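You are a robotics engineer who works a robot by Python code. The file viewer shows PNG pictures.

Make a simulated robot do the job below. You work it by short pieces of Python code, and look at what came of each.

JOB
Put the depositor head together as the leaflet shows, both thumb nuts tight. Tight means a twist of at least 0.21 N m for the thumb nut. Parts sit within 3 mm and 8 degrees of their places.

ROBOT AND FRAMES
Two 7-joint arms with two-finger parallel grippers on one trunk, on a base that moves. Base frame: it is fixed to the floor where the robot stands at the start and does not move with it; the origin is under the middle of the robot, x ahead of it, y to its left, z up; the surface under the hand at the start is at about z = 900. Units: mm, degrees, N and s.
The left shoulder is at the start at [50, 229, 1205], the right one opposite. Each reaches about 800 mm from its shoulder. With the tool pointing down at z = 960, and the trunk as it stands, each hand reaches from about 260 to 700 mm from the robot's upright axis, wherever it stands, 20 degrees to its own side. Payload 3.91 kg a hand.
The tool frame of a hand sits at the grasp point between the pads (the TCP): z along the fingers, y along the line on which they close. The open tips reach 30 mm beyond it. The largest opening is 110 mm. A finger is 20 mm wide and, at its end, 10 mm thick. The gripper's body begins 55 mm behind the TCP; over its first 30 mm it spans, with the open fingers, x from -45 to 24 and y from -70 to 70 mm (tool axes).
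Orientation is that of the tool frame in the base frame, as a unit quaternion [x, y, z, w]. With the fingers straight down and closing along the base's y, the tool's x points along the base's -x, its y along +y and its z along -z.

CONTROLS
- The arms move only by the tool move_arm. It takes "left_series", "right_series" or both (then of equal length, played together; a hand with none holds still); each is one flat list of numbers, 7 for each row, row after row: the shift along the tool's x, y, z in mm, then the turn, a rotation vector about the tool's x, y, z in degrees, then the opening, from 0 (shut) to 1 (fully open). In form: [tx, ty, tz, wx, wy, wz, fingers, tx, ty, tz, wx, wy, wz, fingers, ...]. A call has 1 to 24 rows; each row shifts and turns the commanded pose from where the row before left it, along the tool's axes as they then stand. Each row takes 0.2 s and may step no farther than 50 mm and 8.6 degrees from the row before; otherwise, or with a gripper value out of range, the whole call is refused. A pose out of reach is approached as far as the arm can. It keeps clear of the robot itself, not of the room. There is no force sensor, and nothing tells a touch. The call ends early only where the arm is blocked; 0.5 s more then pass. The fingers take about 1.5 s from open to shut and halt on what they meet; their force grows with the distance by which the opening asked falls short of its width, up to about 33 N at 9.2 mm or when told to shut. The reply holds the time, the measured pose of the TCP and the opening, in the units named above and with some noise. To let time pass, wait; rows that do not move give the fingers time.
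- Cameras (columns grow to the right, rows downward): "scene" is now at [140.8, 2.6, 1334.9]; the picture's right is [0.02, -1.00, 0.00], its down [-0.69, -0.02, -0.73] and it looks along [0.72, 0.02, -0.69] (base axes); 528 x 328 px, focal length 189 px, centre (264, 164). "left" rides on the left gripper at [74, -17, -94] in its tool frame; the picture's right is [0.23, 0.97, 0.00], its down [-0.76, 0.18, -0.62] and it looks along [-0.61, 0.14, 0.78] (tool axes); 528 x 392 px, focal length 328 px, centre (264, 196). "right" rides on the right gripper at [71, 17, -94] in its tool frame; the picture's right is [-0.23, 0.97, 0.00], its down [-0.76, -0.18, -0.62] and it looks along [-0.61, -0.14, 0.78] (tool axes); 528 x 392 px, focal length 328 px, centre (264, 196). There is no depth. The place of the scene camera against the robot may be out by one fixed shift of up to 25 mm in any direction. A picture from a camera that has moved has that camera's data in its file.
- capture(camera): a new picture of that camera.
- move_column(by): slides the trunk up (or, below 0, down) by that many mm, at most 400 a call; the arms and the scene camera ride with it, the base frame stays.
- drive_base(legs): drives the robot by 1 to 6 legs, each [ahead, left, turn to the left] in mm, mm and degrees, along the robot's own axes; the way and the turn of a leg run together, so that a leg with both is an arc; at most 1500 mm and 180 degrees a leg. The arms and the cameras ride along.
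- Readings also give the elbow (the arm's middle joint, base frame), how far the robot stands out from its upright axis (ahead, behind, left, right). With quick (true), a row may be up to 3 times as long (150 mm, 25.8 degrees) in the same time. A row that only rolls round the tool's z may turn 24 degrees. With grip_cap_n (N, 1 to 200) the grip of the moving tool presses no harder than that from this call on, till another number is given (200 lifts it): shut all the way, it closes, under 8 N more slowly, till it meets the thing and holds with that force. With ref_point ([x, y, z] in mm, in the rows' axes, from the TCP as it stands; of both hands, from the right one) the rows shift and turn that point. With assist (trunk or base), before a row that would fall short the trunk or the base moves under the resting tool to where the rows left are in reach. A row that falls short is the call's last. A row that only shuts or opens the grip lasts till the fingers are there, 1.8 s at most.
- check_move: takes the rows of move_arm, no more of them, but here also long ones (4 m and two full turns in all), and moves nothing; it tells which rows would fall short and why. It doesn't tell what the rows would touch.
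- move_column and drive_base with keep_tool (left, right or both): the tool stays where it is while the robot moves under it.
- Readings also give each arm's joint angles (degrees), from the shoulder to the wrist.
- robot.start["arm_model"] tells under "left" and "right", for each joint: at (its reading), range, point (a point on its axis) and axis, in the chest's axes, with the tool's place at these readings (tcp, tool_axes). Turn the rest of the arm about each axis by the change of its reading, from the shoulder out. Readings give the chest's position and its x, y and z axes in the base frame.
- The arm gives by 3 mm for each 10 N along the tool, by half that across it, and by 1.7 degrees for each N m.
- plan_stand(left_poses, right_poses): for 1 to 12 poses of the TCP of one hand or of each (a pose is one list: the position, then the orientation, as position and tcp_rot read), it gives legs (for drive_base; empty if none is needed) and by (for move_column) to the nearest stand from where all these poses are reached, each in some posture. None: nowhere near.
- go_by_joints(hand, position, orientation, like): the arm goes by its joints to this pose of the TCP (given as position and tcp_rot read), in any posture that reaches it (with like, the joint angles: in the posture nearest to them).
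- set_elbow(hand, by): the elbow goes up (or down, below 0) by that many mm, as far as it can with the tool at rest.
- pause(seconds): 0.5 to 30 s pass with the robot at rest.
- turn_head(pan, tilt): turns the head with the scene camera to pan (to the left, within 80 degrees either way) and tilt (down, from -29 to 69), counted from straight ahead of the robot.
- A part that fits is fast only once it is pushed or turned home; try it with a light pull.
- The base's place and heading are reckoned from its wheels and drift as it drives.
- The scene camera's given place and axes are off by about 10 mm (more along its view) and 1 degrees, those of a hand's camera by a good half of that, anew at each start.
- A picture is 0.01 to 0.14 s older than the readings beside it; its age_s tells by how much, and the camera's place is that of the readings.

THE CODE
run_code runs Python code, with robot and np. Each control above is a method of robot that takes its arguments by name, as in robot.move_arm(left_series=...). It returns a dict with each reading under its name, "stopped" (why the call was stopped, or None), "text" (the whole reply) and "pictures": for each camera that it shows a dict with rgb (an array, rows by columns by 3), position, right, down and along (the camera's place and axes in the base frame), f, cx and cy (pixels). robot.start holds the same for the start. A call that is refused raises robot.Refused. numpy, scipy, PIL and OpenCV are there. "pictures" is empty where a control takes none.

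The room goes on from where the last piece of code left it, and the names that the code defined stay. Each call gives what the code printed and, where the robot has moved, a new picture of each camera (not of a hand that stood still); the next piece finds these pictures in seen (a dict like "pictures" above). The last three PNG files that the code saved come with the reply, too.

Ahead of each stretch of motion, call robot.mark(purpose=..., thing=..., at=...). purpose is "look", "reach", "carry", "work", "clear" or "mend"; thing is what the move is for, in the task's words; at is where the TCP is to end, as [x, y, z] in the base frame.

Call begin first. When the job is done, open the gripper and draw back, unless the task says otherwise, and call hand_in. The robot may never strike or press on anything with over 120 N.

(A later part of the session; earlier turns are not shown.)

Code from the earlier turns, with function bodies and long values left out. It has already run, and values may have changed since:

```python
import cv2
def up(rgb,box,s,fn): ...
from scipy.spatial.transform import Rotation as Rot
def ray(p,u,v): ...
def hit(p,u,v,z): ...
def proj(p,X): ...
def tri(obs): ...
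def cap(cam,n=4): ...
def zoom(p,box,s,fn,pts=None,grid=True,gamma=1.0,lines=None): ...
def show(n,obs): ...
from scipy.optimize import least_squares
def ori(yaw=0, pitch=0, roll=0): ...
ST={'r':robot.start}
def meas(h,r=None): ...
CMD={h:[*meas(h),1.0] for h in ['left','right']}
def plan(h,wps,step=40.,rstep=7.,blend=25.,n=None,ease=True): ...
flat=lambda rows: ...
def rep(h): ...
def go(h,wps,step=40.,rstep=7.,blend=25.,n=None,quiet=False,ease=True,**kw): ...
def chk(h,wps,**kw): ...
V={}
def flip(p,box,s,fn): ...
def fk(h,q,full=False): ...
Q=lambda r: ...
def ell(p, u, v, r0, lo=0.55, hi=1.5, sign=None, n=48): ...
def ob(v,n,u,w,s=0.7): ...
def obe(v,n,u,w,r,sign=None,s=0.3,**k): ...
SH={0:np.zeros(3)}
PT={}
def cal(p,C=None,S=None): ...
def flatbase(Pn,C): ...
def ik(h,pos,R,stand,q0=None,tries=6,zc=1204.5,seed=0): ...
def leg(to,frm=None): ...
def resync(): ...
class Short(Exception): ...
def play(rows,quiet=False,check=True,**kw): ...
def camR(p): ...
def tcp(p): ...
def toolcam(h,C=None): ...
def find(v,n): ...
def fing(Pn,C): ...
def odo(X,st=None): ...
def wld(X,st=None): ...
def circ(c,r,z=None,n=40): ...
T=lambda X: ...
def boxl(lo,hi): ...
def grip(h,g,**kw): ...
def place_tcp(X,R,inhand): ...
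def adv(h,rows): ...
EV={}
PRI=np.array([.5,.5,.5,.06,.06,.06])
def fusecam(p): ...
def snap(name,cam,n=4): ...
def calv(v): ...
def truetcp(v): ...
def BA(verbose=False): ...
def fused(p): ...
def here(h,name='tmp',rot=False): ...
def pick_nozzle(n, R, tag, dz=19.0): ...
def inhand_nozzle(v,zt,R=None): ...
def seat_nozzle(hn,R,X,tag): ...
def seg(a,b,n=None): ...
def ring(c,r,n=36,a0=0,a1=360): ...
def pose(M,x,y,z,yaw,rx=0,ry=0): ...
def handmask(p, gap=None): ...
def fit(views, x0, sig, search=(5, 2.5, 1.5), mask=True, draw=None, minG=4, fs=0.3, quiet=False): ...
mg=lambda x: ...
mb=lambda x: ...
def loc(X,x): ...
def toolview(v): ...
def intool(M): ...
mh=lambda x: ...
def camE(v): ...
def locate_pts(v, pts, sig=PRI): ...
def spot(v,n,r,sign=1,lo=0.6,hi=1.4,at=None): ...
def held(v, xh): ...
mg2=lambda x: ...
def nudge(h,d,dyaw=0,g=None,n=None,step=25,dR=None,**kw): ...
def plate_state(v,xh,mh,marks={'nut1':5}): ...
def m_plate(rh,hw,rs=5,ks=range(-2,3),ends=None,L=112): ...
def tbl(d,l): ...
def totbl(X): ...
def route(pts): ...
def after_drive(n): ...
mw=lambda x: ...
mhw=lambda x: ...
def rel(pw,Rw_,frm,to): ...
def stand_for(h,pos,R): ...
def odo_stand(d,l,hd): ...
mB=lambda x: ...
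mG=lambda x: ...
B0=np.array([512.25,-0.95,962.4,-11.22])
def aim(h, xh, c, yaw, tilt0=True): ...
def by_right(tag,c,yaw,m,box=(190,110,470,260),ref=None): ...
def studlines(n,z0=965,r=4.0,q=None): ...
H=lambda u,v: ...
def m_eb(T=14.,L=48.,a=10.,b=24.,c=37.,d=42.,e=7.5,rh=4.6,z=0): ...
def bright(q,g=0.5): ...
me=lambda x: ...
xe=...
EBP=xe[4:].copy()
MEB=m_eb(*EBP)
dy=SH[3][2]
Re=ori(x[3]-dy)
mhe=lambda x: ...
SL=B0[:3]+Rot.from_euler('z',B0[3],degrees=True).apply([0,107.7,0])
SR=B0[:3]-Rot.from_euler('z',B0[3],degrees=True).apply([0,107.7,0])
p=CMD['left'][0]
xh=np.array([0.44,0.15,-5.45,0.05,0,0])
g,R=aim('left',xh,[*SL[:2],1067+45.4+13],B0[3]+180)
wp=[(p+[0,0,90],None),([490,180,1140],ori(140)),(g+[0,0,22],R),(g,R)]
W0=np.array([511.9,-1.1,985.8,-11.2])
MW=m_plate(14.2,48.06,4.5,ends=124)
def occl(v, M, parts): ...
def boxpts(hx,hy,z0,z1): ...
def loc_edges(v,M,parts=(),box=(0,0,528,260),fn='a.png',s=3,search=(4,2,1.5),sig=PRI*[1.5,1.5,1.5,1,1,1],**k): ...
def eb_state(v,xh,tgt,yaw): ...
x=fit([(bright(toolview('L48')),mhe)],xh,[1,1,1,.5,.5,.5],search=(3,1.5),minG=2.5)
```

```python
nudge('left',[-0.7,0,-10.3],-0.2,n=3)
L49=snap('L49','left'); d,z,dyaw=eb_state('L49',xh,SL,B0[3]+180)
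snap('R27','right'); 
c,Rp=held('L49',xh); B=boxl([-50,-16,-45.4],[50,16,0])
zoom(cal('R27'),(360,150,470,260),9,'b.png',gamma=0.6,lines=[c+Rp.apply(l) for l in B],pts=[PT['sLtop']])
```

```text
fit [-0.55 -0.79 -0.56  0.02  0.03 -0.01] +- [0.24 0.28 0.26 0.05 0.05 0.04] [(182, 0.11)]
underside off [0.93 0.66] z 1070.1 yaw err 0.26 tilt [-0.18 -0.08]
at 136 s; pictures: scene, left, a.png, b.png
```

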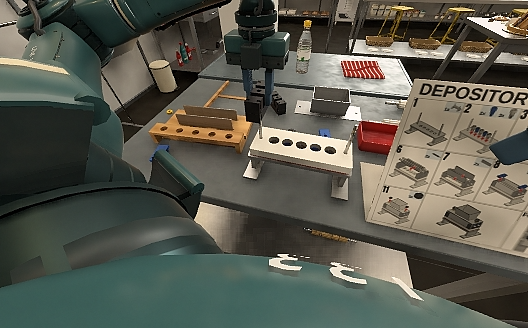

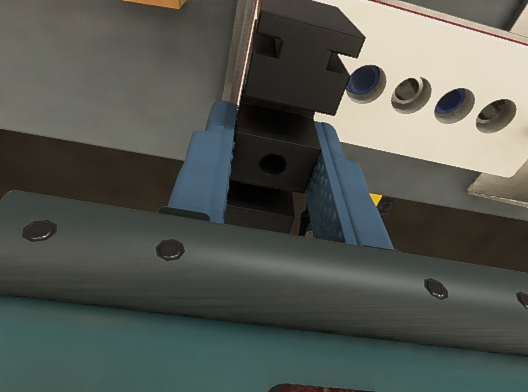

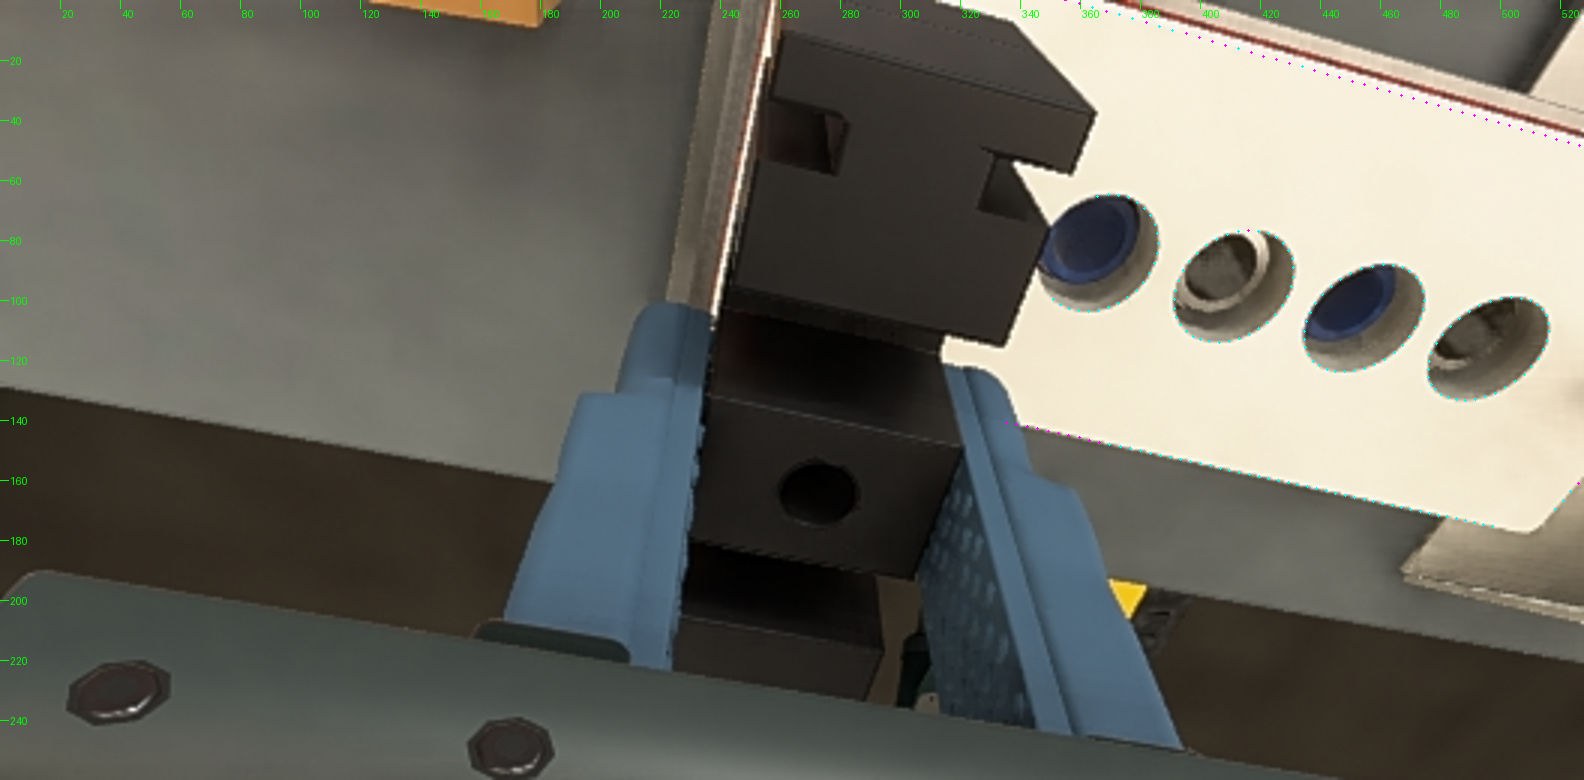

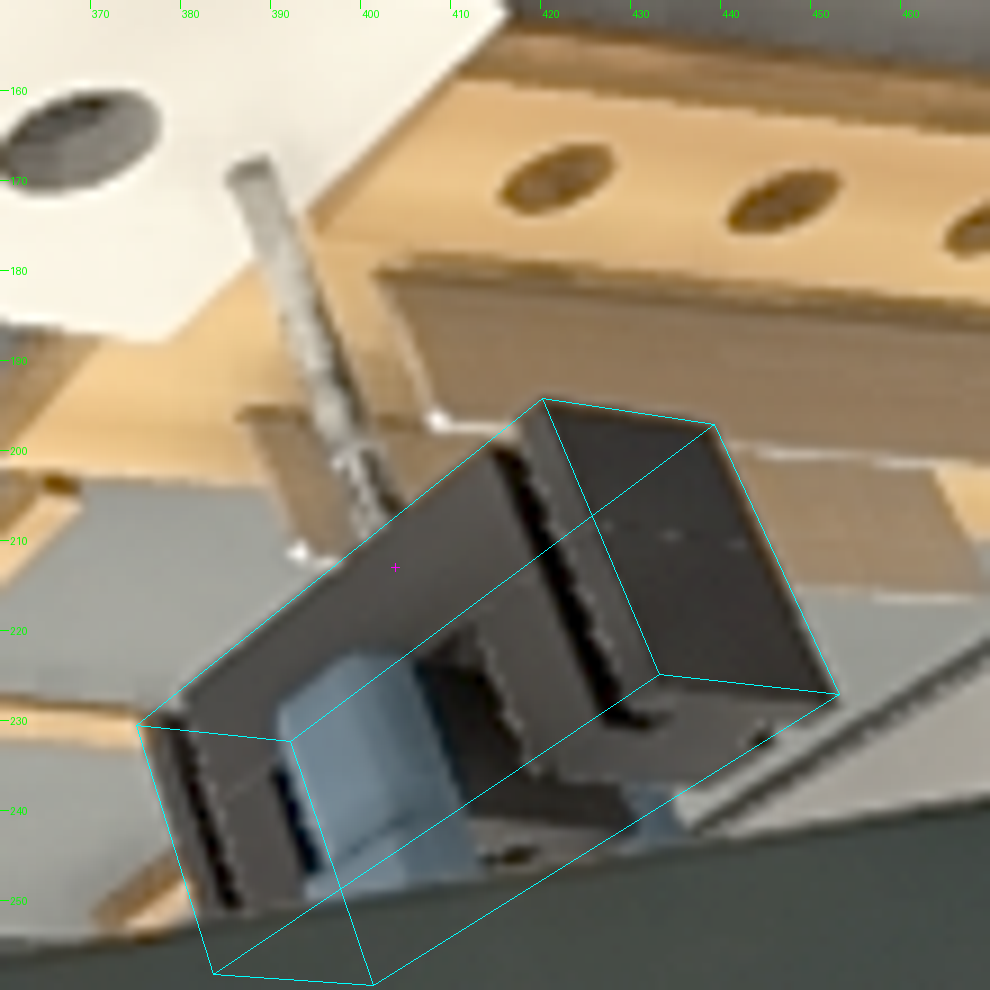

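```python
p,R,_=CMD['left']
go('left',[(p+[-0.7,-0.5,-1.5],R),(p+[-0.7,-0.5,-10],R)],n=4,quiet=True)
L50=snap('L50','left'); d,z,dyaw=eb_state('L50',xh,SL,B0[3]+180)
def shift_in_hand(v0,v1,box=(250,10,360,200)):
    a=V[v0]['rgb'][box[1]:box[3],box[0]:box[2]].mean(2).astype(np.float32); b=V[v1]['rgb'][box[1]:box[3],box[0]:box[2]].mean(2).astype(np.float32)
    return cv2.phaseCorrelate(np.log(a+5),np.log(b+5))
print(shift_in_hand('L49','L50',(245,120,310,215)))
```

```text
fit [-1.31 -1.27  0.05  0.04 -0.   -0.06] +- [0.23 0.27 0.23 0.06 0.05 0.04] [(184, 0.1)]
underside off [-0.21  0.96] z 1060.0 yaw err 0.31 tilt [-0.13 -0.03]
((0.06607018107349205, 0.0249285879466683), 0.9079828983931629)
at 137 s; pictures: scene, left, a.png
```

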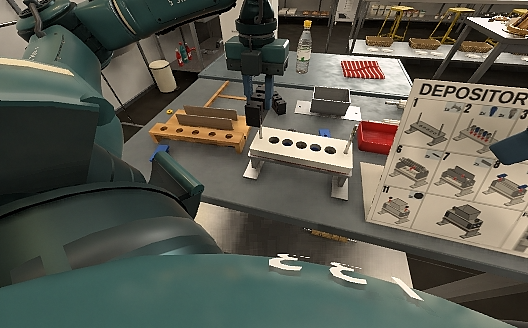

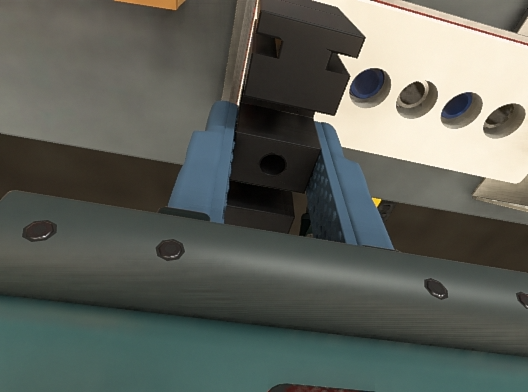

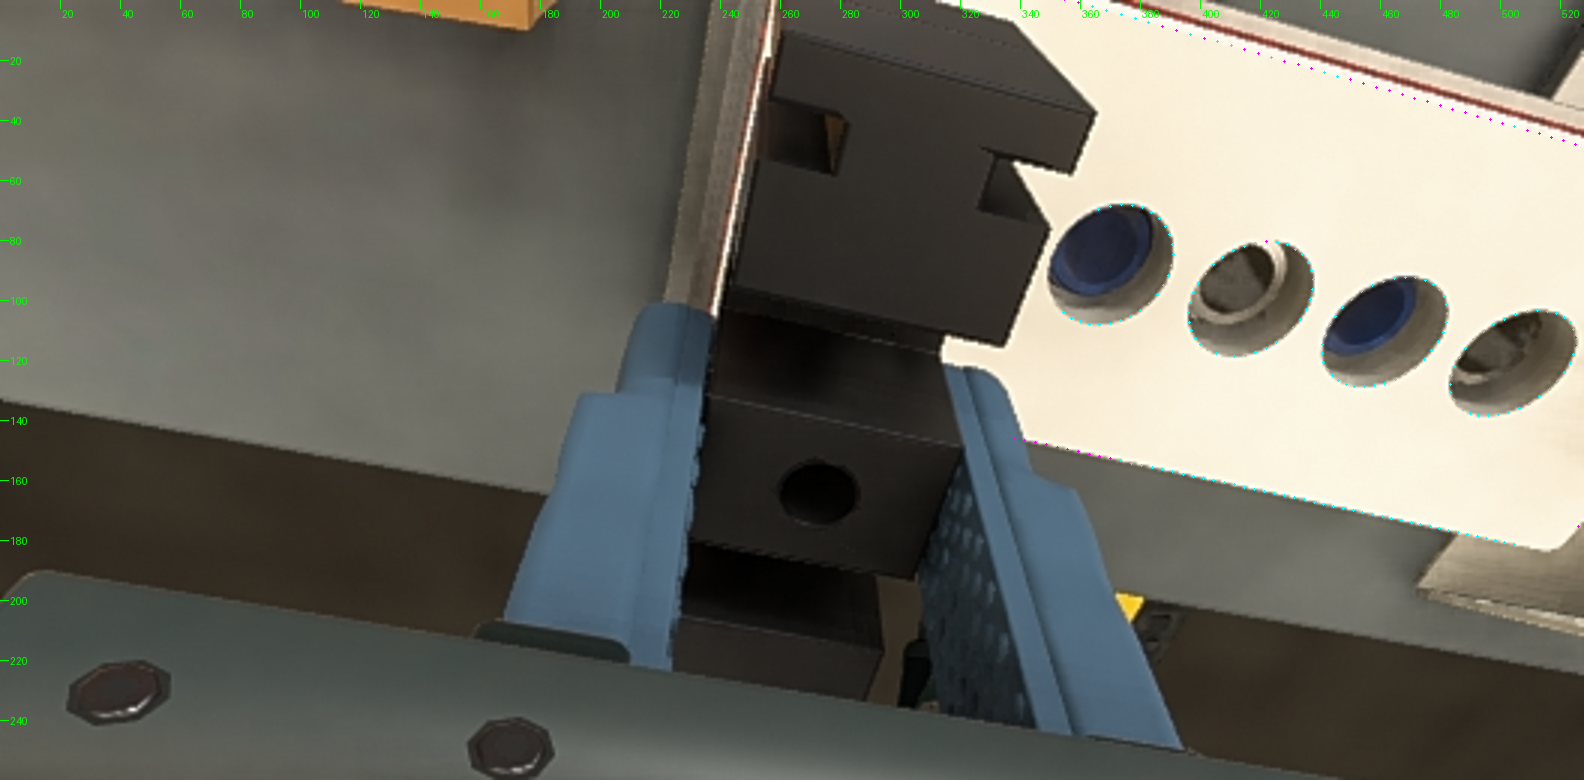

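```python
p,R,_=CMD['left']; R2=Rot.from_euler('z',-0.2,degrees=True)*R
go('left',[(p+[0,-0.4,-20],R2),(p+[0,-0.4,-73.3],R2)],step=16,quiet=True)
L51=snap('L51','left'); d,z,dyaw=eb_state('L51',xh,SL,B0[3]+180); print(shift_in_hand('L49','L51',(245,120,310,215)))
```

```text
fit [-0.94 -0.28 -1.04  0.01  0.01 -0.02] +- [0.18 0.19 0.17 0.05 0.05 0.04] [(153, 0.2)]
underside off [-0.45  0.12] z 988.3 yaw err -0.19 tilt [-0.05 -0.09]
((0.22445292091807545, -0.8485854203101368), 0.1959201917052269)
at 138 s; pictures: scene, left, a.png
```

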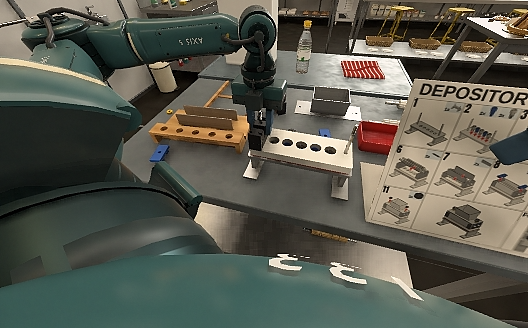

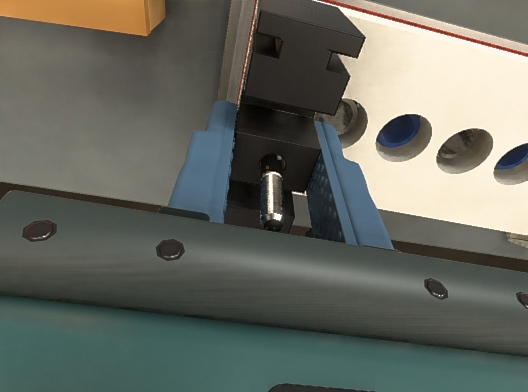

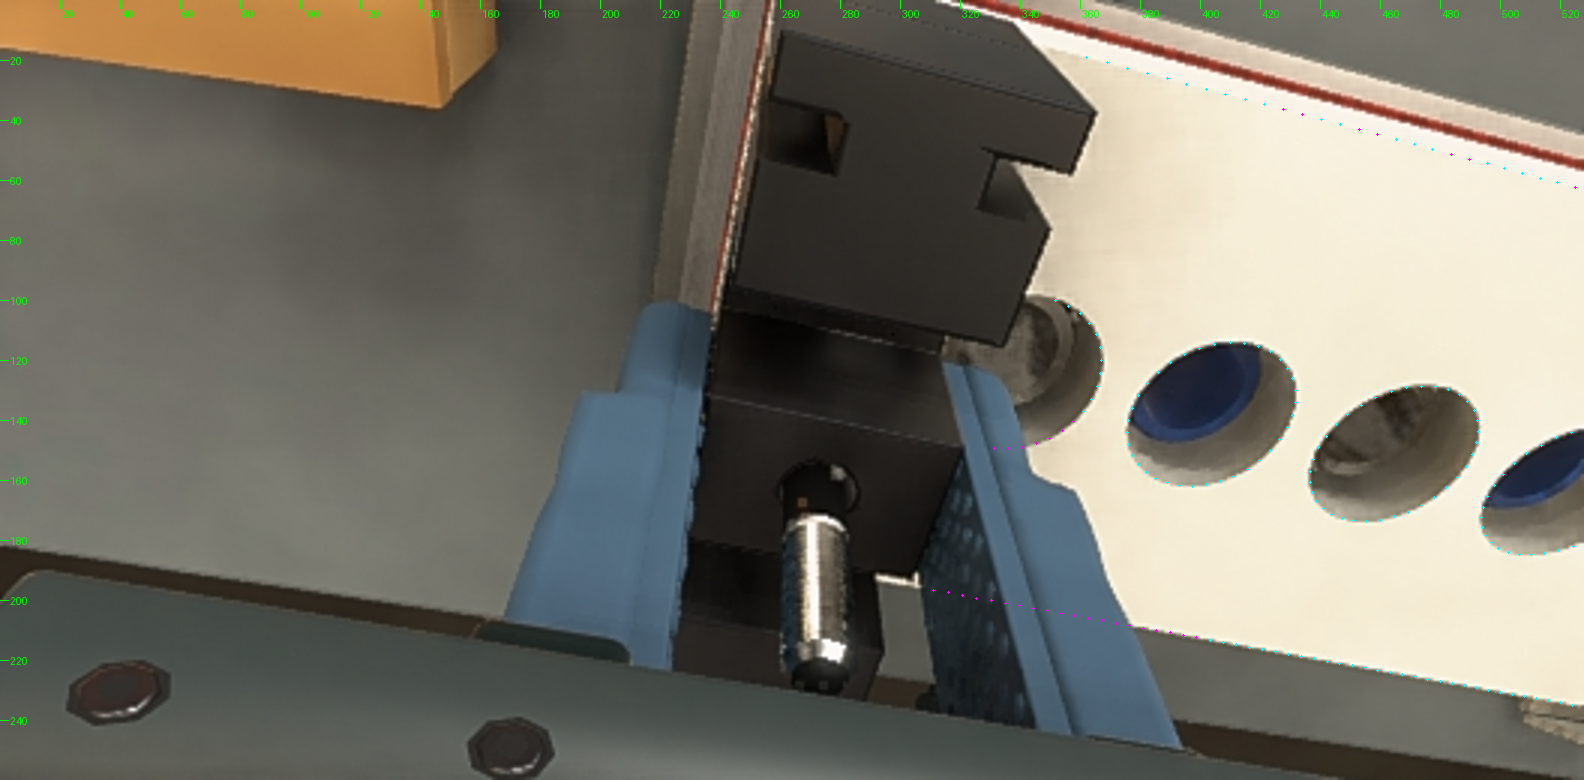

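```python
nudge('left',[0.3,0,-2.4],0.1,n=1)
robot.mark(purpose="clear", thing="end block", at=(CMD['left'][0]+[0,0,75]).tolist())
grip('left',0.46)
L52=snap('L52','left'); loc_edges('L52',pose(MW,*W0),[intool(pose(boxpts(50.5,16.3,0,-45.5),*xh))])
EBL=fit([(bright(calv('L52')),lambda x:pose(MEB,*x))],[*SL[:2],1031.2,B0[3]],[1,1,1,2],search=(5,2.5,1.5),minG=2.5,draw={0:((150,0,400,240),4,'a.png')}); print(EBL-[*SL[:2],1031.2,B0[3]])
print(totbl(wld([*ST['r']['robot x, y, heading'][:2],0])))
for n,X in [('roller1',[717,-402,940]),('roller2',[850,-505,940]),('yellow',[750,-541,935]),('nut',[783,-474,935])]:
    for pitch,yaw in [(0,80),(0,-10),(25,80),(25,-100),(25,-10),(45,-10),(45,-40),(70,-30)]:
        print(n,pitch,yaw,stand_for('right',odo(X),ori(yaw,pitch)),stand_for('left',odo(X),ori(yaw,pitch)))
for d,l in [(-700,-900),(-700,-1100),(-700,-1300),(-700,-1600),(-100,-800),(-100,-1000),(-1500,-900),(100,-700)]:
    print(d,l,stand_for('right',[*tbl(d,l),1250],ori(-100,45)))
```

```text
gap 51.1 t 139.4
fit [-1.94 -0.49 -1.69  0.02 -0.02 -0.04] +- [0.17 0.19 0.15 0.05 0.05 0.04] [(141, 0.17)]
fit [ 532.98  105.02 1033.18  -11.07] +- [0.09 0.05 0.17 0.11] [(83, 0.46)]
[-0.2  0.3  2.   0.2]
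[-333.2    2. ]
roller1 0 80 None None
roller1 0 -10 None None
roller1 25 80 None None
roller1 25 -100 ([-313.0, 74.0], 22, -100.0) ([-347.0, 7.0], -98, -100.0)
roller1 25 -10 ([-347.0, 7.0], 22, -100.0) ([-347.0, 7.0], -98, -100.0)
roller1 45 -10 ([-347.0, 7.0], 22, -100.0) ([-347.0, 7.0], -98, -100.0)
roller1 45 -40 ([-347.0, 7.0], 22, -100.0) ([-347.0, 7.0], -98, 0.0)
roller1 70 -30 ([-347.0, 7.0], 22, 0.0) ([-347.0, 7.0], -98, 0.0)
roller2 0 80 None None
roller2 0 -10 None None
roller2 25 80 None None
roller2 25 -100 None None
roller2 25 -10 None None
roller2 45 -10 None None
roller2 45 -40 None None
roller2 70 -30 None None
yellow 0 80 None None
yellow 0 -10 None None
yellow 25 80 None None
yellow 25 -100 None None
yellow 25 -10 None None
yellow 45 -10 None None
yellow 45 -40 ([-381.0, -59.0], 52, -100.0) ([-347.0, 7.0], -128, -100.0)
yellow 70 -30 ([-347.0, 7.0], 22, -200.0) ([-381.0, -59.0], -98, -200.0)
nut 0 80 None None
nut 0 -10 None None
nut 25 80 None None
nut 25 -100 None None
nut 25 -10 None None
nut 45 -10 ([-381.0, -59.0], 52, -100.0) ([-347.0, 7.0], -128, -100.0)
nut 45 -40 ([-313.0, 74.0], 22, -100.0) ([-347.0, 7.0], -98, -100.0)
nut 70 -30 ([-347.0, 7.0], 22, -200.0) ([-347.0, 7.0], -98, -200.0)
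-700 -900 ([-549.0, -57.0], -38, 0.0)
-700 -1100 ([-425.0, -965.0], -53, -100.0)
-700 -1300 ([-425.0, -965.0], -38, 0.0)
-700 -1600 ([-425.0, -965.0], -38, 0.0)
-100 -800 ([-381.0, -59.0], -8, 0.0)
-100 -1000 ([-425.0, -965.0], -23, 0.0)
-1500 -900 ([-1422.0, -115.0], -38, 0.0)
100 -700 ([-381.0, -59.0], 22, 0.0)
at 139 s; pictures: scene, left, a.png
```

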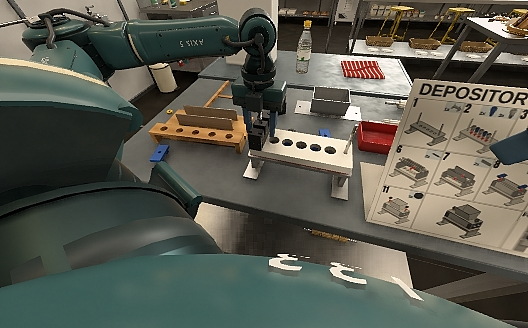

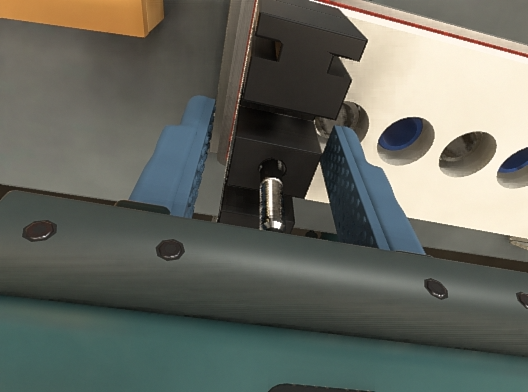

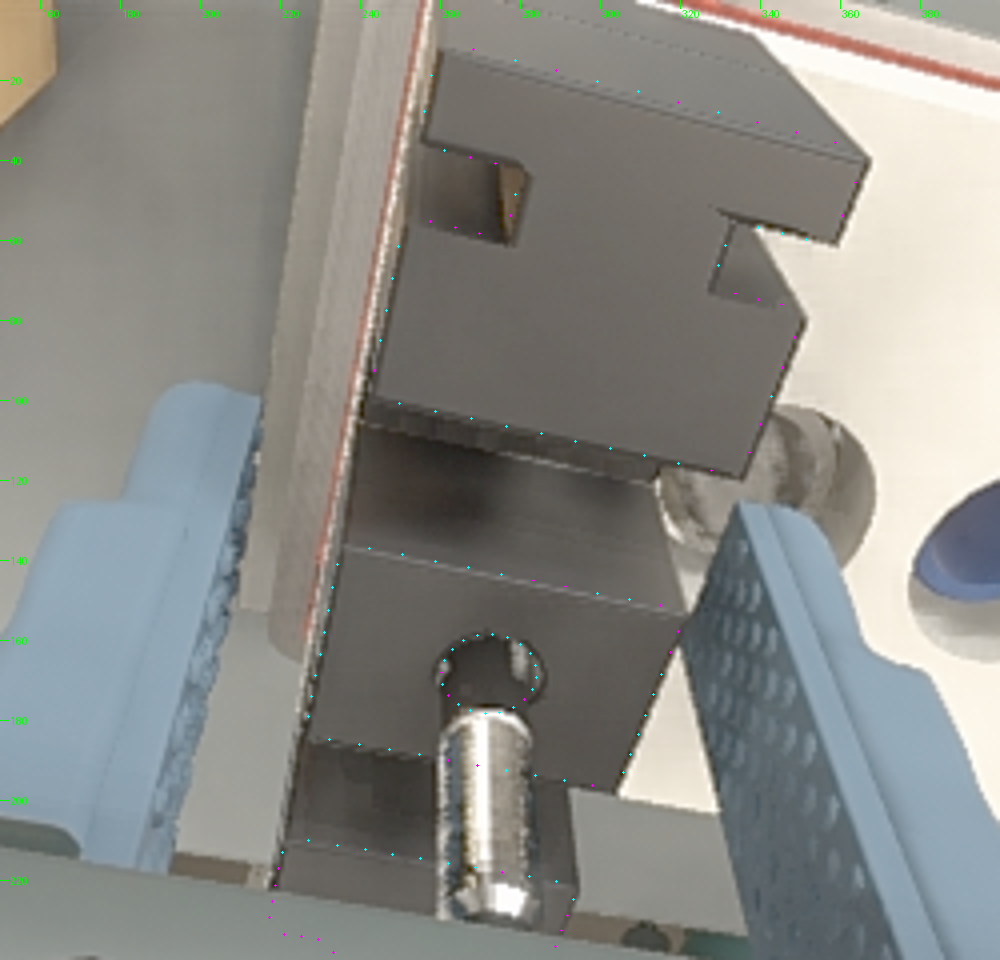

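```python
for d,l in [(300,-1100),(500,-1000),(700,-900),(300,-1400),(0,-1400),(100,-1600),(200,-900),(300,-800),(400,-700),(-200,-1700),(-1000,-1700),(-1500,-1500),(1000,-700)]:
    print(d,l,stand_for('right',[*tbl(d,l),1250],ori(-100,0)),stand_for('left',[*tbl(d,l),1250],ori(-100,0)))
zoom(V['S6'],(160,0,528,130),4,'a.png',gamma=0.7)
zoom(V['S8'],(170,0,528,130),4,'b.png',gamma=0.7)
zoom(V['R2'],(0,0,528,330),3,'c.png',gamma=0.5)
q=cal('S6')
for n,u,v in [('t2 right front',277,58),('t2 right back',222,44),('t2 left front',148,158),('t1 right far',322,50),('t1 right near',401,62)]: X=hit(q,u,v,900); print(n,totbl(X))
```

```text
300 -1100 ([-425.0, -965.0], 52, 0.0) ([-425.0, -965.0], -98, 0.0)
500 -1000 None None
700 -900 None None
300 -1400 None None
0 -1400 ([-425.0, -965.0], -8, 0.0) ([-461.0, -1199.0], -53, 0.0)
100 -1600 ([-461.0, -1199.0], 22, 0.0) ([-496.0, -1266.0], -98, 0.0)
200 -900 ([-425.0, -965.0], 52, 0.0) ([-425.0, -965.0], -53, 0.0)
300 -800 None ([-425.0, -965.0], -68, 0.0)
400 -700 None None
-200 -1700 ([-461.0, -1199.0], -38, 0.0) ([-496.0, -1266.0], -98, 0.0)
-1000 -1700 ([-896.0, -1060.0], -38, 0.0) None
-1500 -1500 ([-1096.0, -957.0], -53, 0.0) None
1000 -700 None None
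t2 right front [ 688.4 -295.3]
t2 right back [1148.9 -371.9]
t2 left front [688.2 633.4]
t1 right far [ 488.4 -545.2]
t1 right near [  36.  -538.1]
at 139 s; pictures: scene, a.png, b.png, c.png
```

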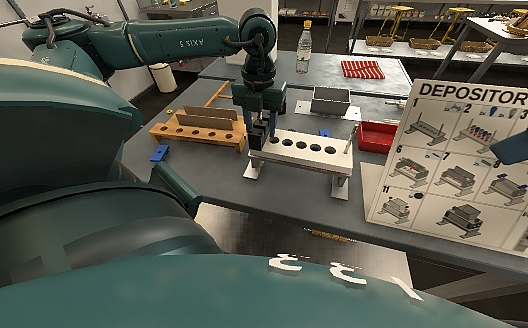

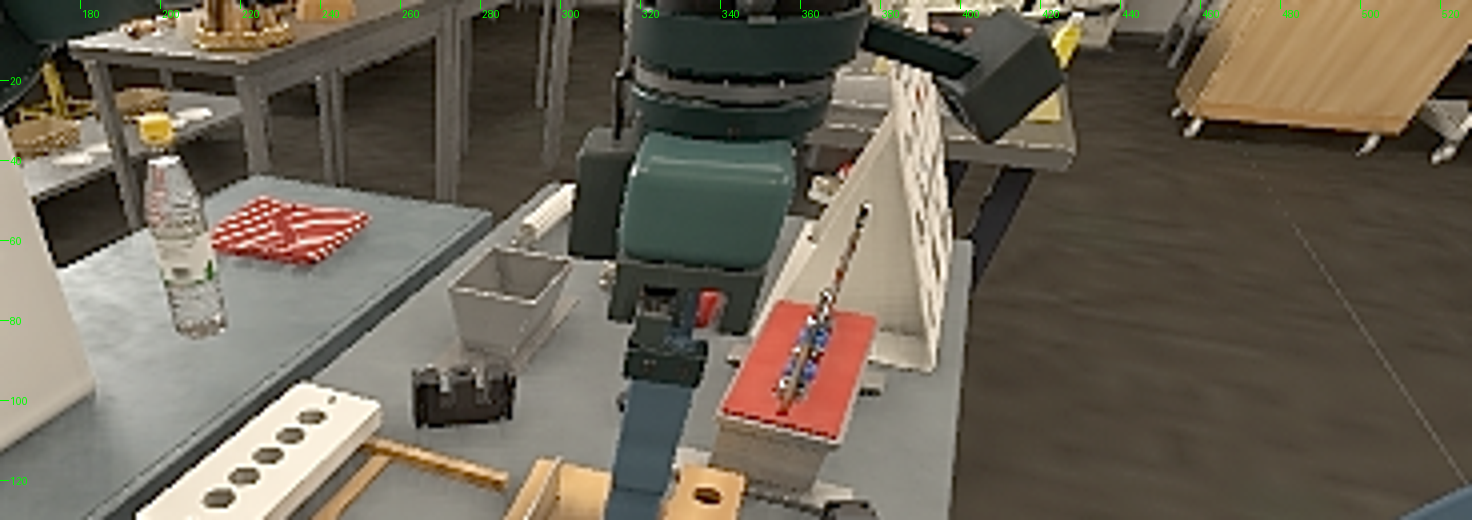

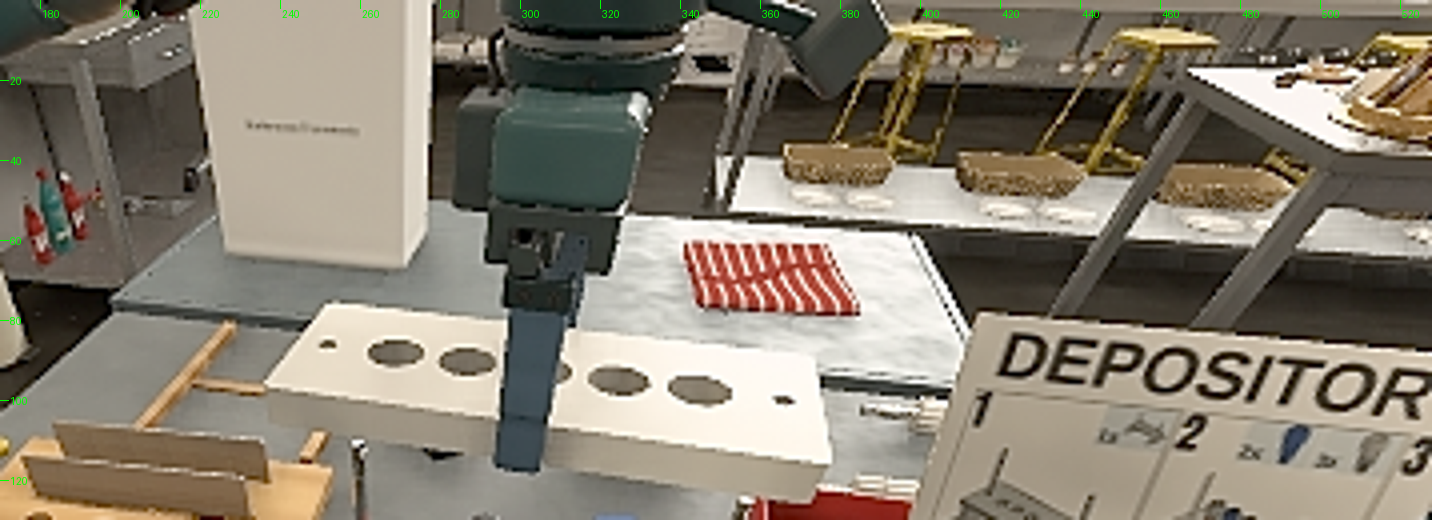

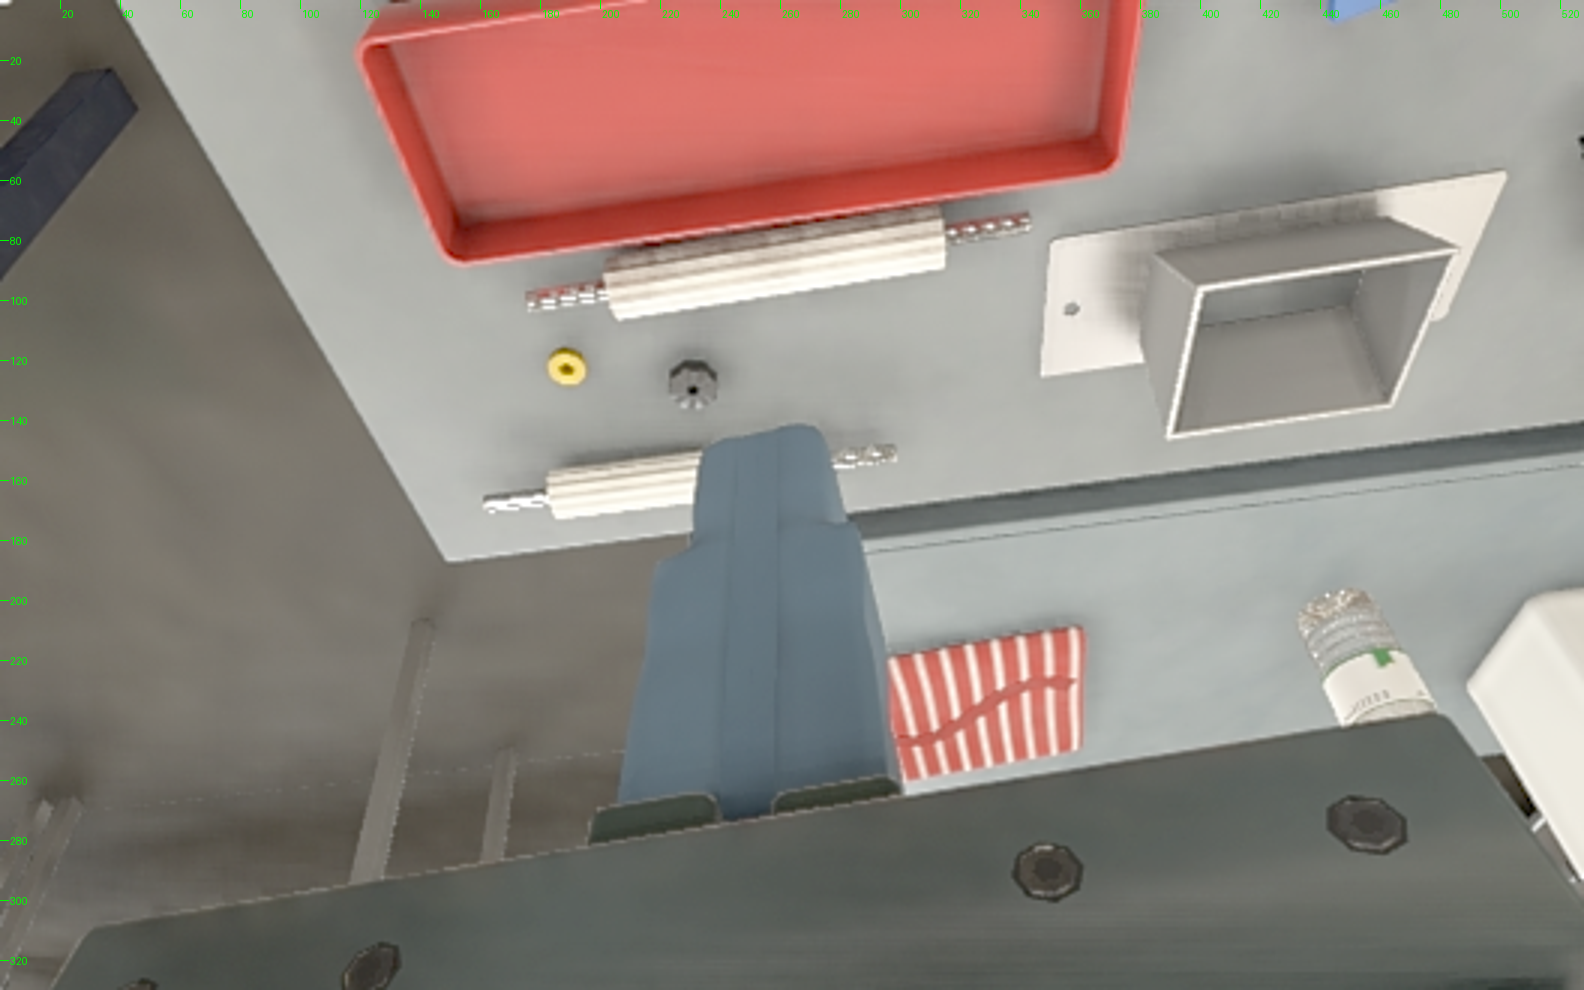

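```python
snap('R28','right'); snap('S9','scene')
for v,pts in [('S4',[(289.5,104.3),(294,110.5),(285,99.5)]),('S7',[(275.8,93.5),(264,94.5),(287.5,92.5)])]:
    print(v,[hit(cal(v),u,w,945) for u,w in pts])
xe2=fit([(bright(cal(v)),lambda x:pose(MEB,*x)) for v in ['R14','R4','R21','S4']],[836,77,945.4,12],[8,8,.3,8],search=(4,3,2,1.5),minG=2.5,mask=False,draw={0:((275,185,325,245),12,'a.png'),3:((270,90,310,130),16,'b.png')})
zoom(V['L34'],(0,30,60,120),8,'c.png',gamma=.5)
```

```text
S4 [array([833.5,  78.9, 945. ]), array([793.4,  62.3, 945. ]), array([866.6,  96.7, 945. ])]
S7 [array([854.2,  76.4, 945. ]), array([896.9,  96.9, 945. ]), array([811.5,  55.9, 945. ])]
fit [834.45  79.89 945.24  20.86] +- [0.27 0.18 0.17 0.35] [(93, 0.53), (92, 0.45), (78, 0.34), (131, 0.44)]
at 139 s; pictures: a.png, b.png, c.png
```

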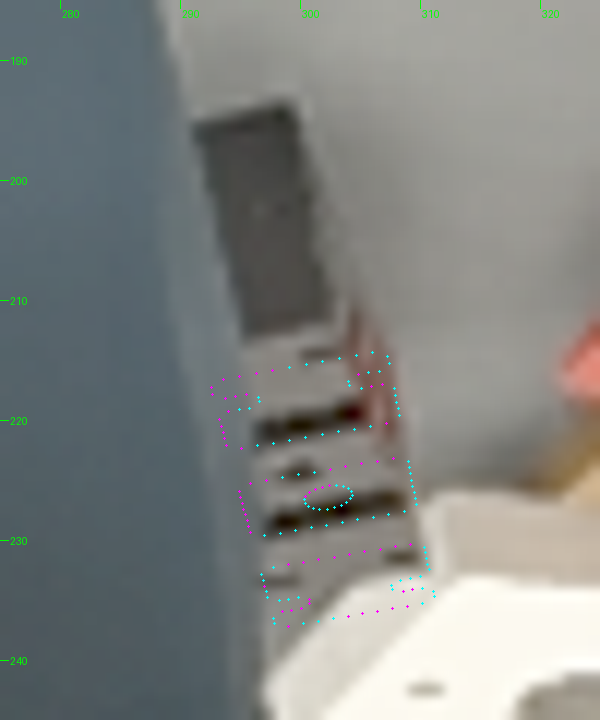

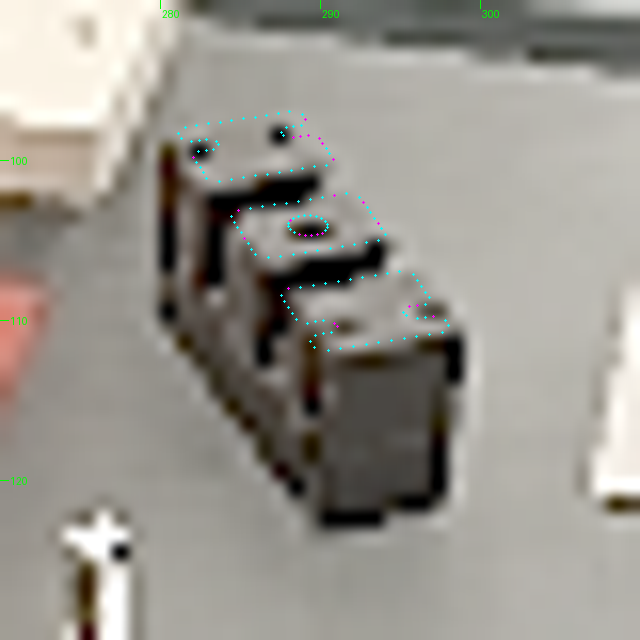

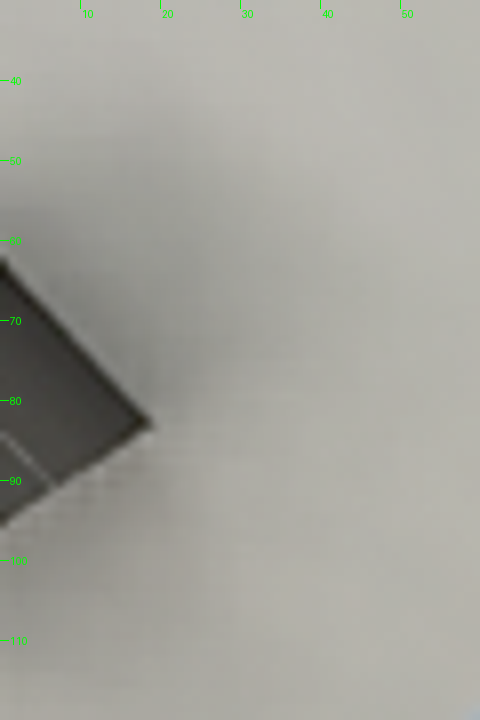

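```python
dy=SH[3][2]; PE=25
def eb_grasp(x):
    R=ori(x[3]-dy,PE); return odo(x[:3])+[0,0,-14]-R.apply([0,0,15]),R
g,Re=eb_grasp([830,74,945.4,24])
here('left'); p=CMD['left'][0]
wp=[(p+[0,0,80],None,0.5),([640,95,1110],ori(95,8),0.52),(g+[-15,-5,80],Re,0.52)]
chk('left',wp+[(g,Re)],blend=30,rstep=8.3)
robot.mark(purpose="reach", thing="second end block", at=g.tolist())
go('left',wp,blend=30,rstep=8.3)
L53=here('left','L53',rot=True)
q=cal('L53'); zoom(q,(120,0,420,240),4,'a.png',gamma=.5,lines=[circ([830,74,945.4],4.5)])
snap('R29','right'); zoom(cal('R29'),(210,80,450,260),5,'b.png',gamma=.7)
```

```text
every row is in reach
left at [ 799.1   63.2 1025.2] err [2.3 3.8 0.2] rot err [ 0.1 -0.1  0.1] gap 56.7 J [93.3, 44.1, -98.7, 53.1, -108.1, 77.9, -107.5] elb [503.8, 231.1, 1214.4] t 144.0
at 144 s; pictures: scene, left, a.png, b.png
```

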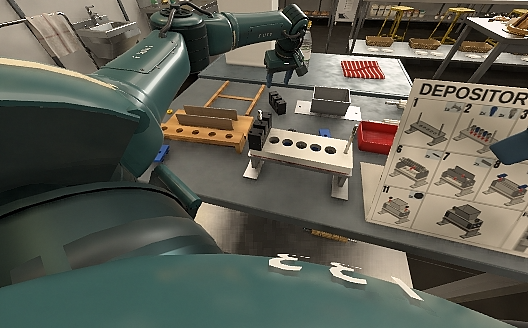

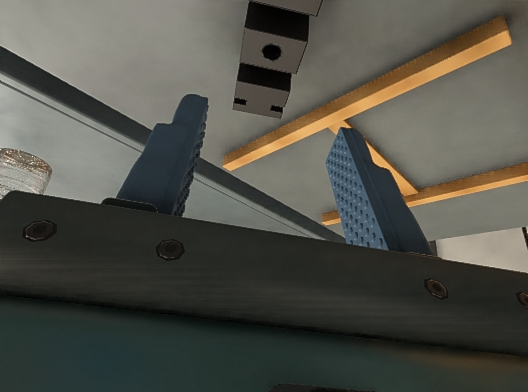

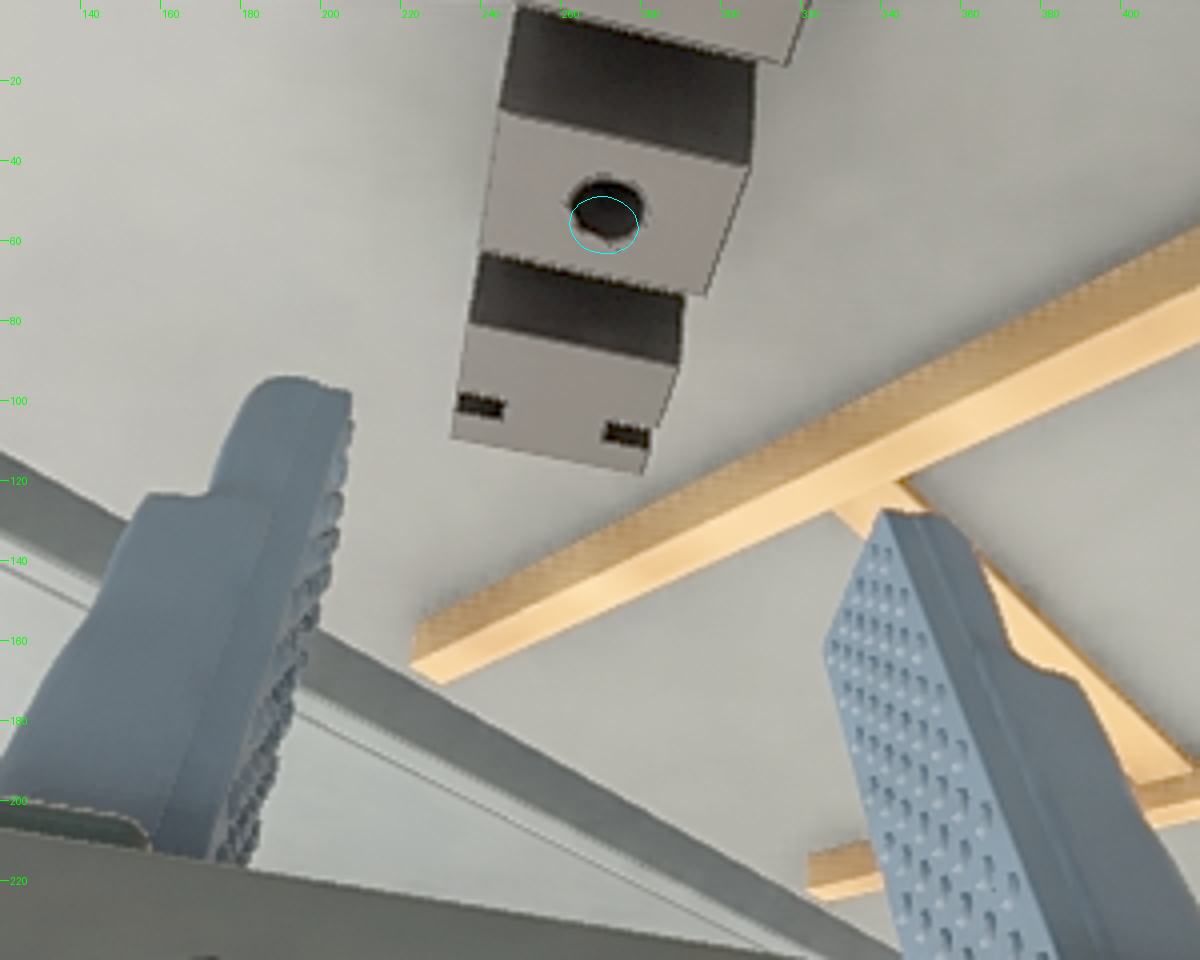

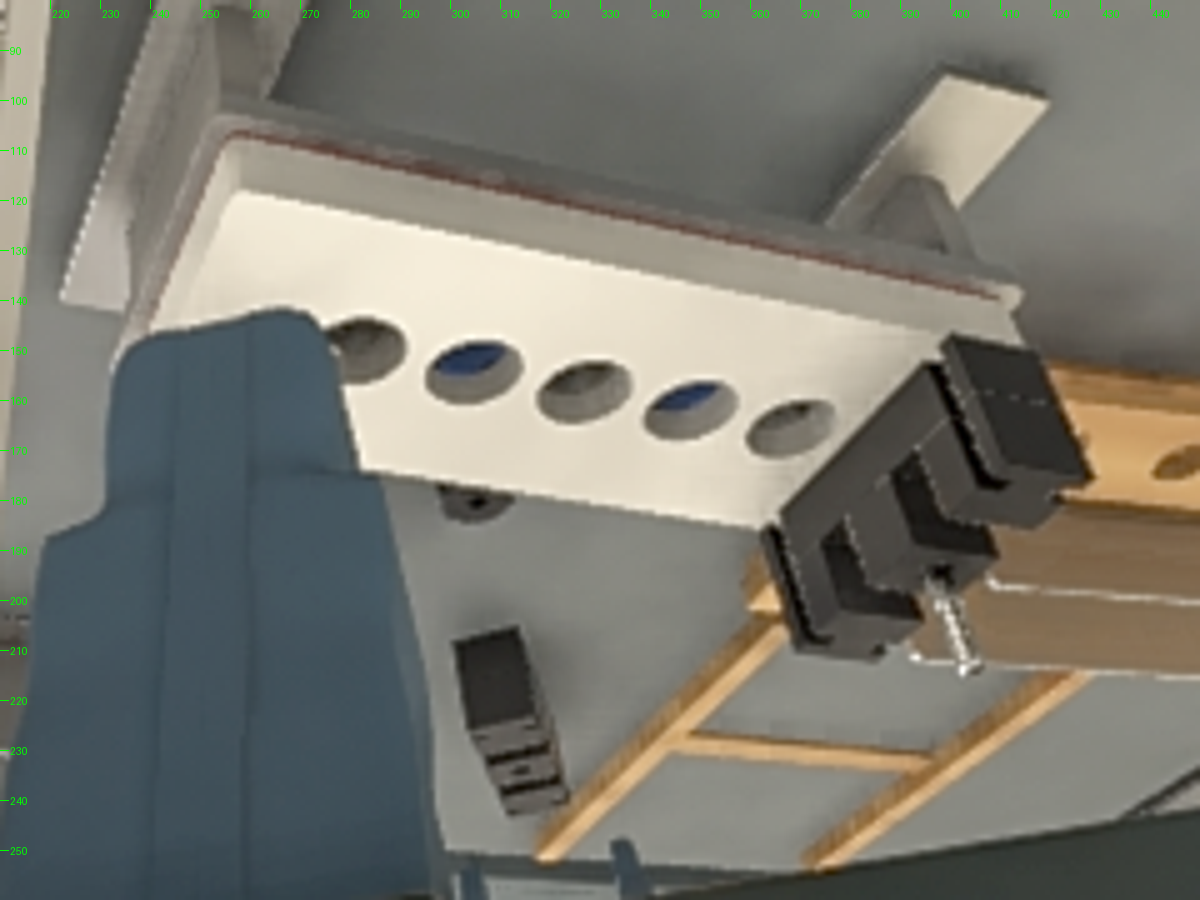

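```python
c=hit(cal('L53'),271.7,52.3,945.4)
xe2=fit([(bright(cal('L53')),lambda x:pose(MEB,*x))],[*c,24],[2,2,.5,4],search=(5,2.5,1.5),minG=2.5,draw={0:((200,0,350,140),6,'a.png')})
g,Re=eb_grasp(xe2)
go('left',[(g+[-5,-2,35],Re),(g,Re)],step=25,quiet=True)
L54=snap('L54','left'); print(fused('L54')[0]-g)
q=toolcam('left'); print('body corner',[hit(q,10,191,z) for z in(-55,-60)],[hit(toolcam('right'),478,238,z) for z in(-55,-60)])
X,e=tri([(calv('R22'),227.3,10.5),(calv('R0'),242.5,54.5),(calv('R1'),438.5,5)]); print('leaf BL',X,e,totbl(X))
X,e=tri([(calv('R22'),204,274.5),(calv('R3'),155,257),(cal('S8'),413.5,78)]); print('leaf TL',X,e,totbl(X),'stud',totbl(SR))
```

```text
fit [827.36  72.85 945.87  25.54] +- [0.17 0.12 0.23 0.12] [(118, 0.3)]
[-2.5 -0.3  0.3]
body corner [array([ 23.2, -53.6, -55. ]), array([ 28.2, -49.7, -60. ])] [array([ 23.6,  53.6, -55. ]), array([ 29.7,  50.2, -60. ])]
leaf BL [ 357.9 -151.1  900.6] [[1.1, -0.8], [-0.8, 0.4], [-0.1, 0.6]] [  29.  -141.1]
leaf TL [ 527.9 -179.  1153.5] [[-2.7, 2.1], [3.8, 1.4], [-0.2, 2.1]] [ 201.3 -137.7] stud [152.1 -73.1]
at 145 s; pictures: scene, left, a.png
```

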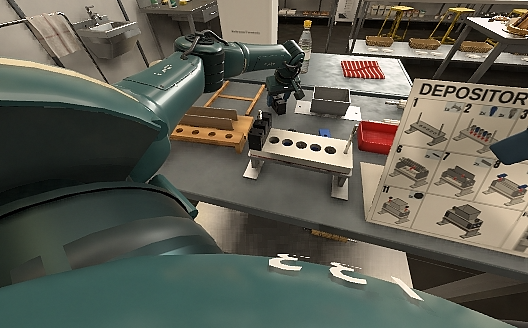

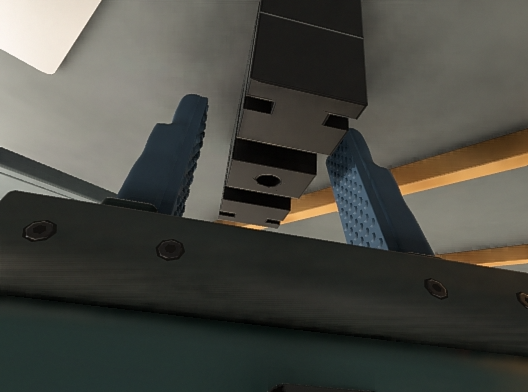

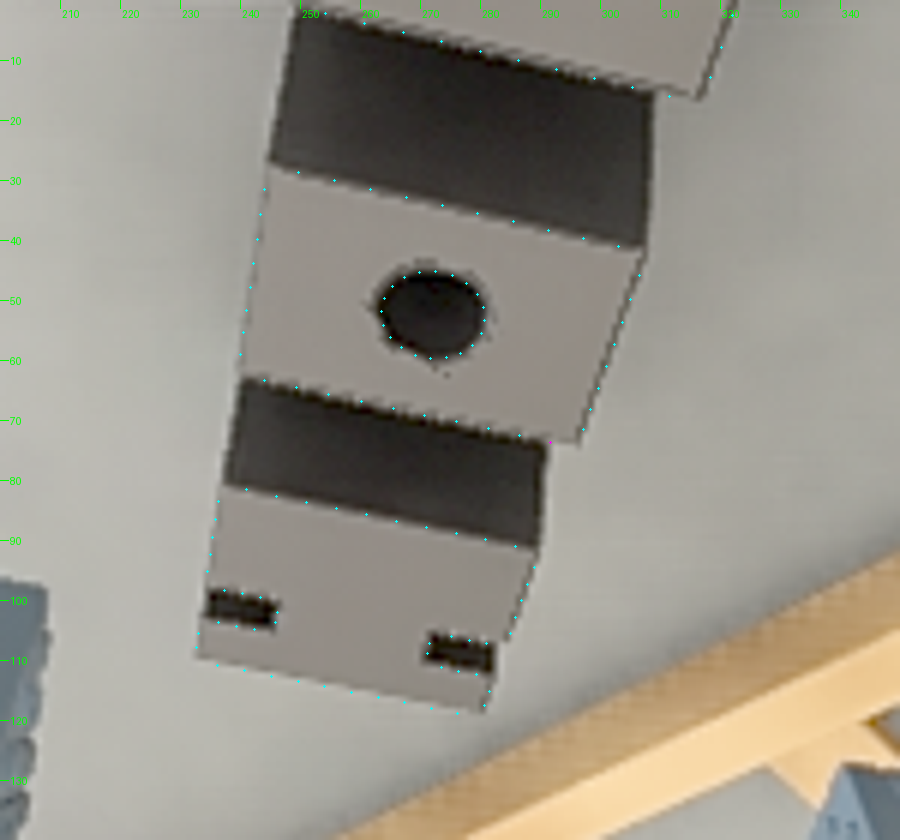

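```python
def to_hand(v,c,yaw):
    p,R=truetcp(v); F=np.diag([-1.,1,-1]); t=F@R.inv().apply(np.asarray(c)-p)
    Rl=Rot.from_matrix(F@R.as_matrix().T@Rot.from_euler('z',yaw,degrees=True).as_matrix())
    f=lambda a:((Rot.from_euler('z',a[0],degrees=True)*Rot.from_euler('zyx',[0,a[2],a[1]],degrees=True)).inv()*Rl).as_rotvec()
    return np.r_[t,least_squares(f,Rl.as_euler('ZYX',degrees=True)[[0,2,1]]).x]
x0=to_hand('L54',xe2[:3],xe2[3]); print(x0)
x1=fit([(bright(toolview('L54')),mhe)],x0,[1,1,1,.3,.3,.3],search=(4,2,1.5),minG=2.5)
grip('left',0.0)
L55=snap('L55','left'); x0=x1.copy(); x0[1]=0; x0[3]=0; x0[4]=0
xh=fit([(bright(toolview('L55')),mhe)],x0,[1,.15,1,.15,.15,.3],search=(4,2,1.5),minG=2.5,draw={0:((170,0,400,240),4,'a.png')})
g,R=aim('left',xh,[*SR[:2],1067+45.6+13],B0[3])
robot.mark(purpose="carry", thing="second end block", at=[g[0],g[1],1033])
here('left'); p=CMD['left'][0]
wp=[(p+[-10,0,90],None),([600,-50,1150],R),(g+[0,0,22],R),(g,R)]
chk('left',wp+[(g-[0,0,95],R)],blend=30); print(g)
```

```text
[ 8.  -0.8 -3.6 -0.1 -0.2 25. ]
fit [ 6.85 -0.08 -3.7   0.28 -0.03 25.35] +- [0.17 0.08 0.25 0.09 0.16 0.11] [(120, 0.26)]
gap 31.7 t 146.2
fit [ 6.83  0.02 -3.8   0.18  0.04 25.36] +- [0.22 0.08 0.33 0.09 0.12 0.14] [(86, 0.2)]
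every row is in reach
[ 468.  -105.7 1126.1]
at 146 s; pictures: scene, left, a.png
```

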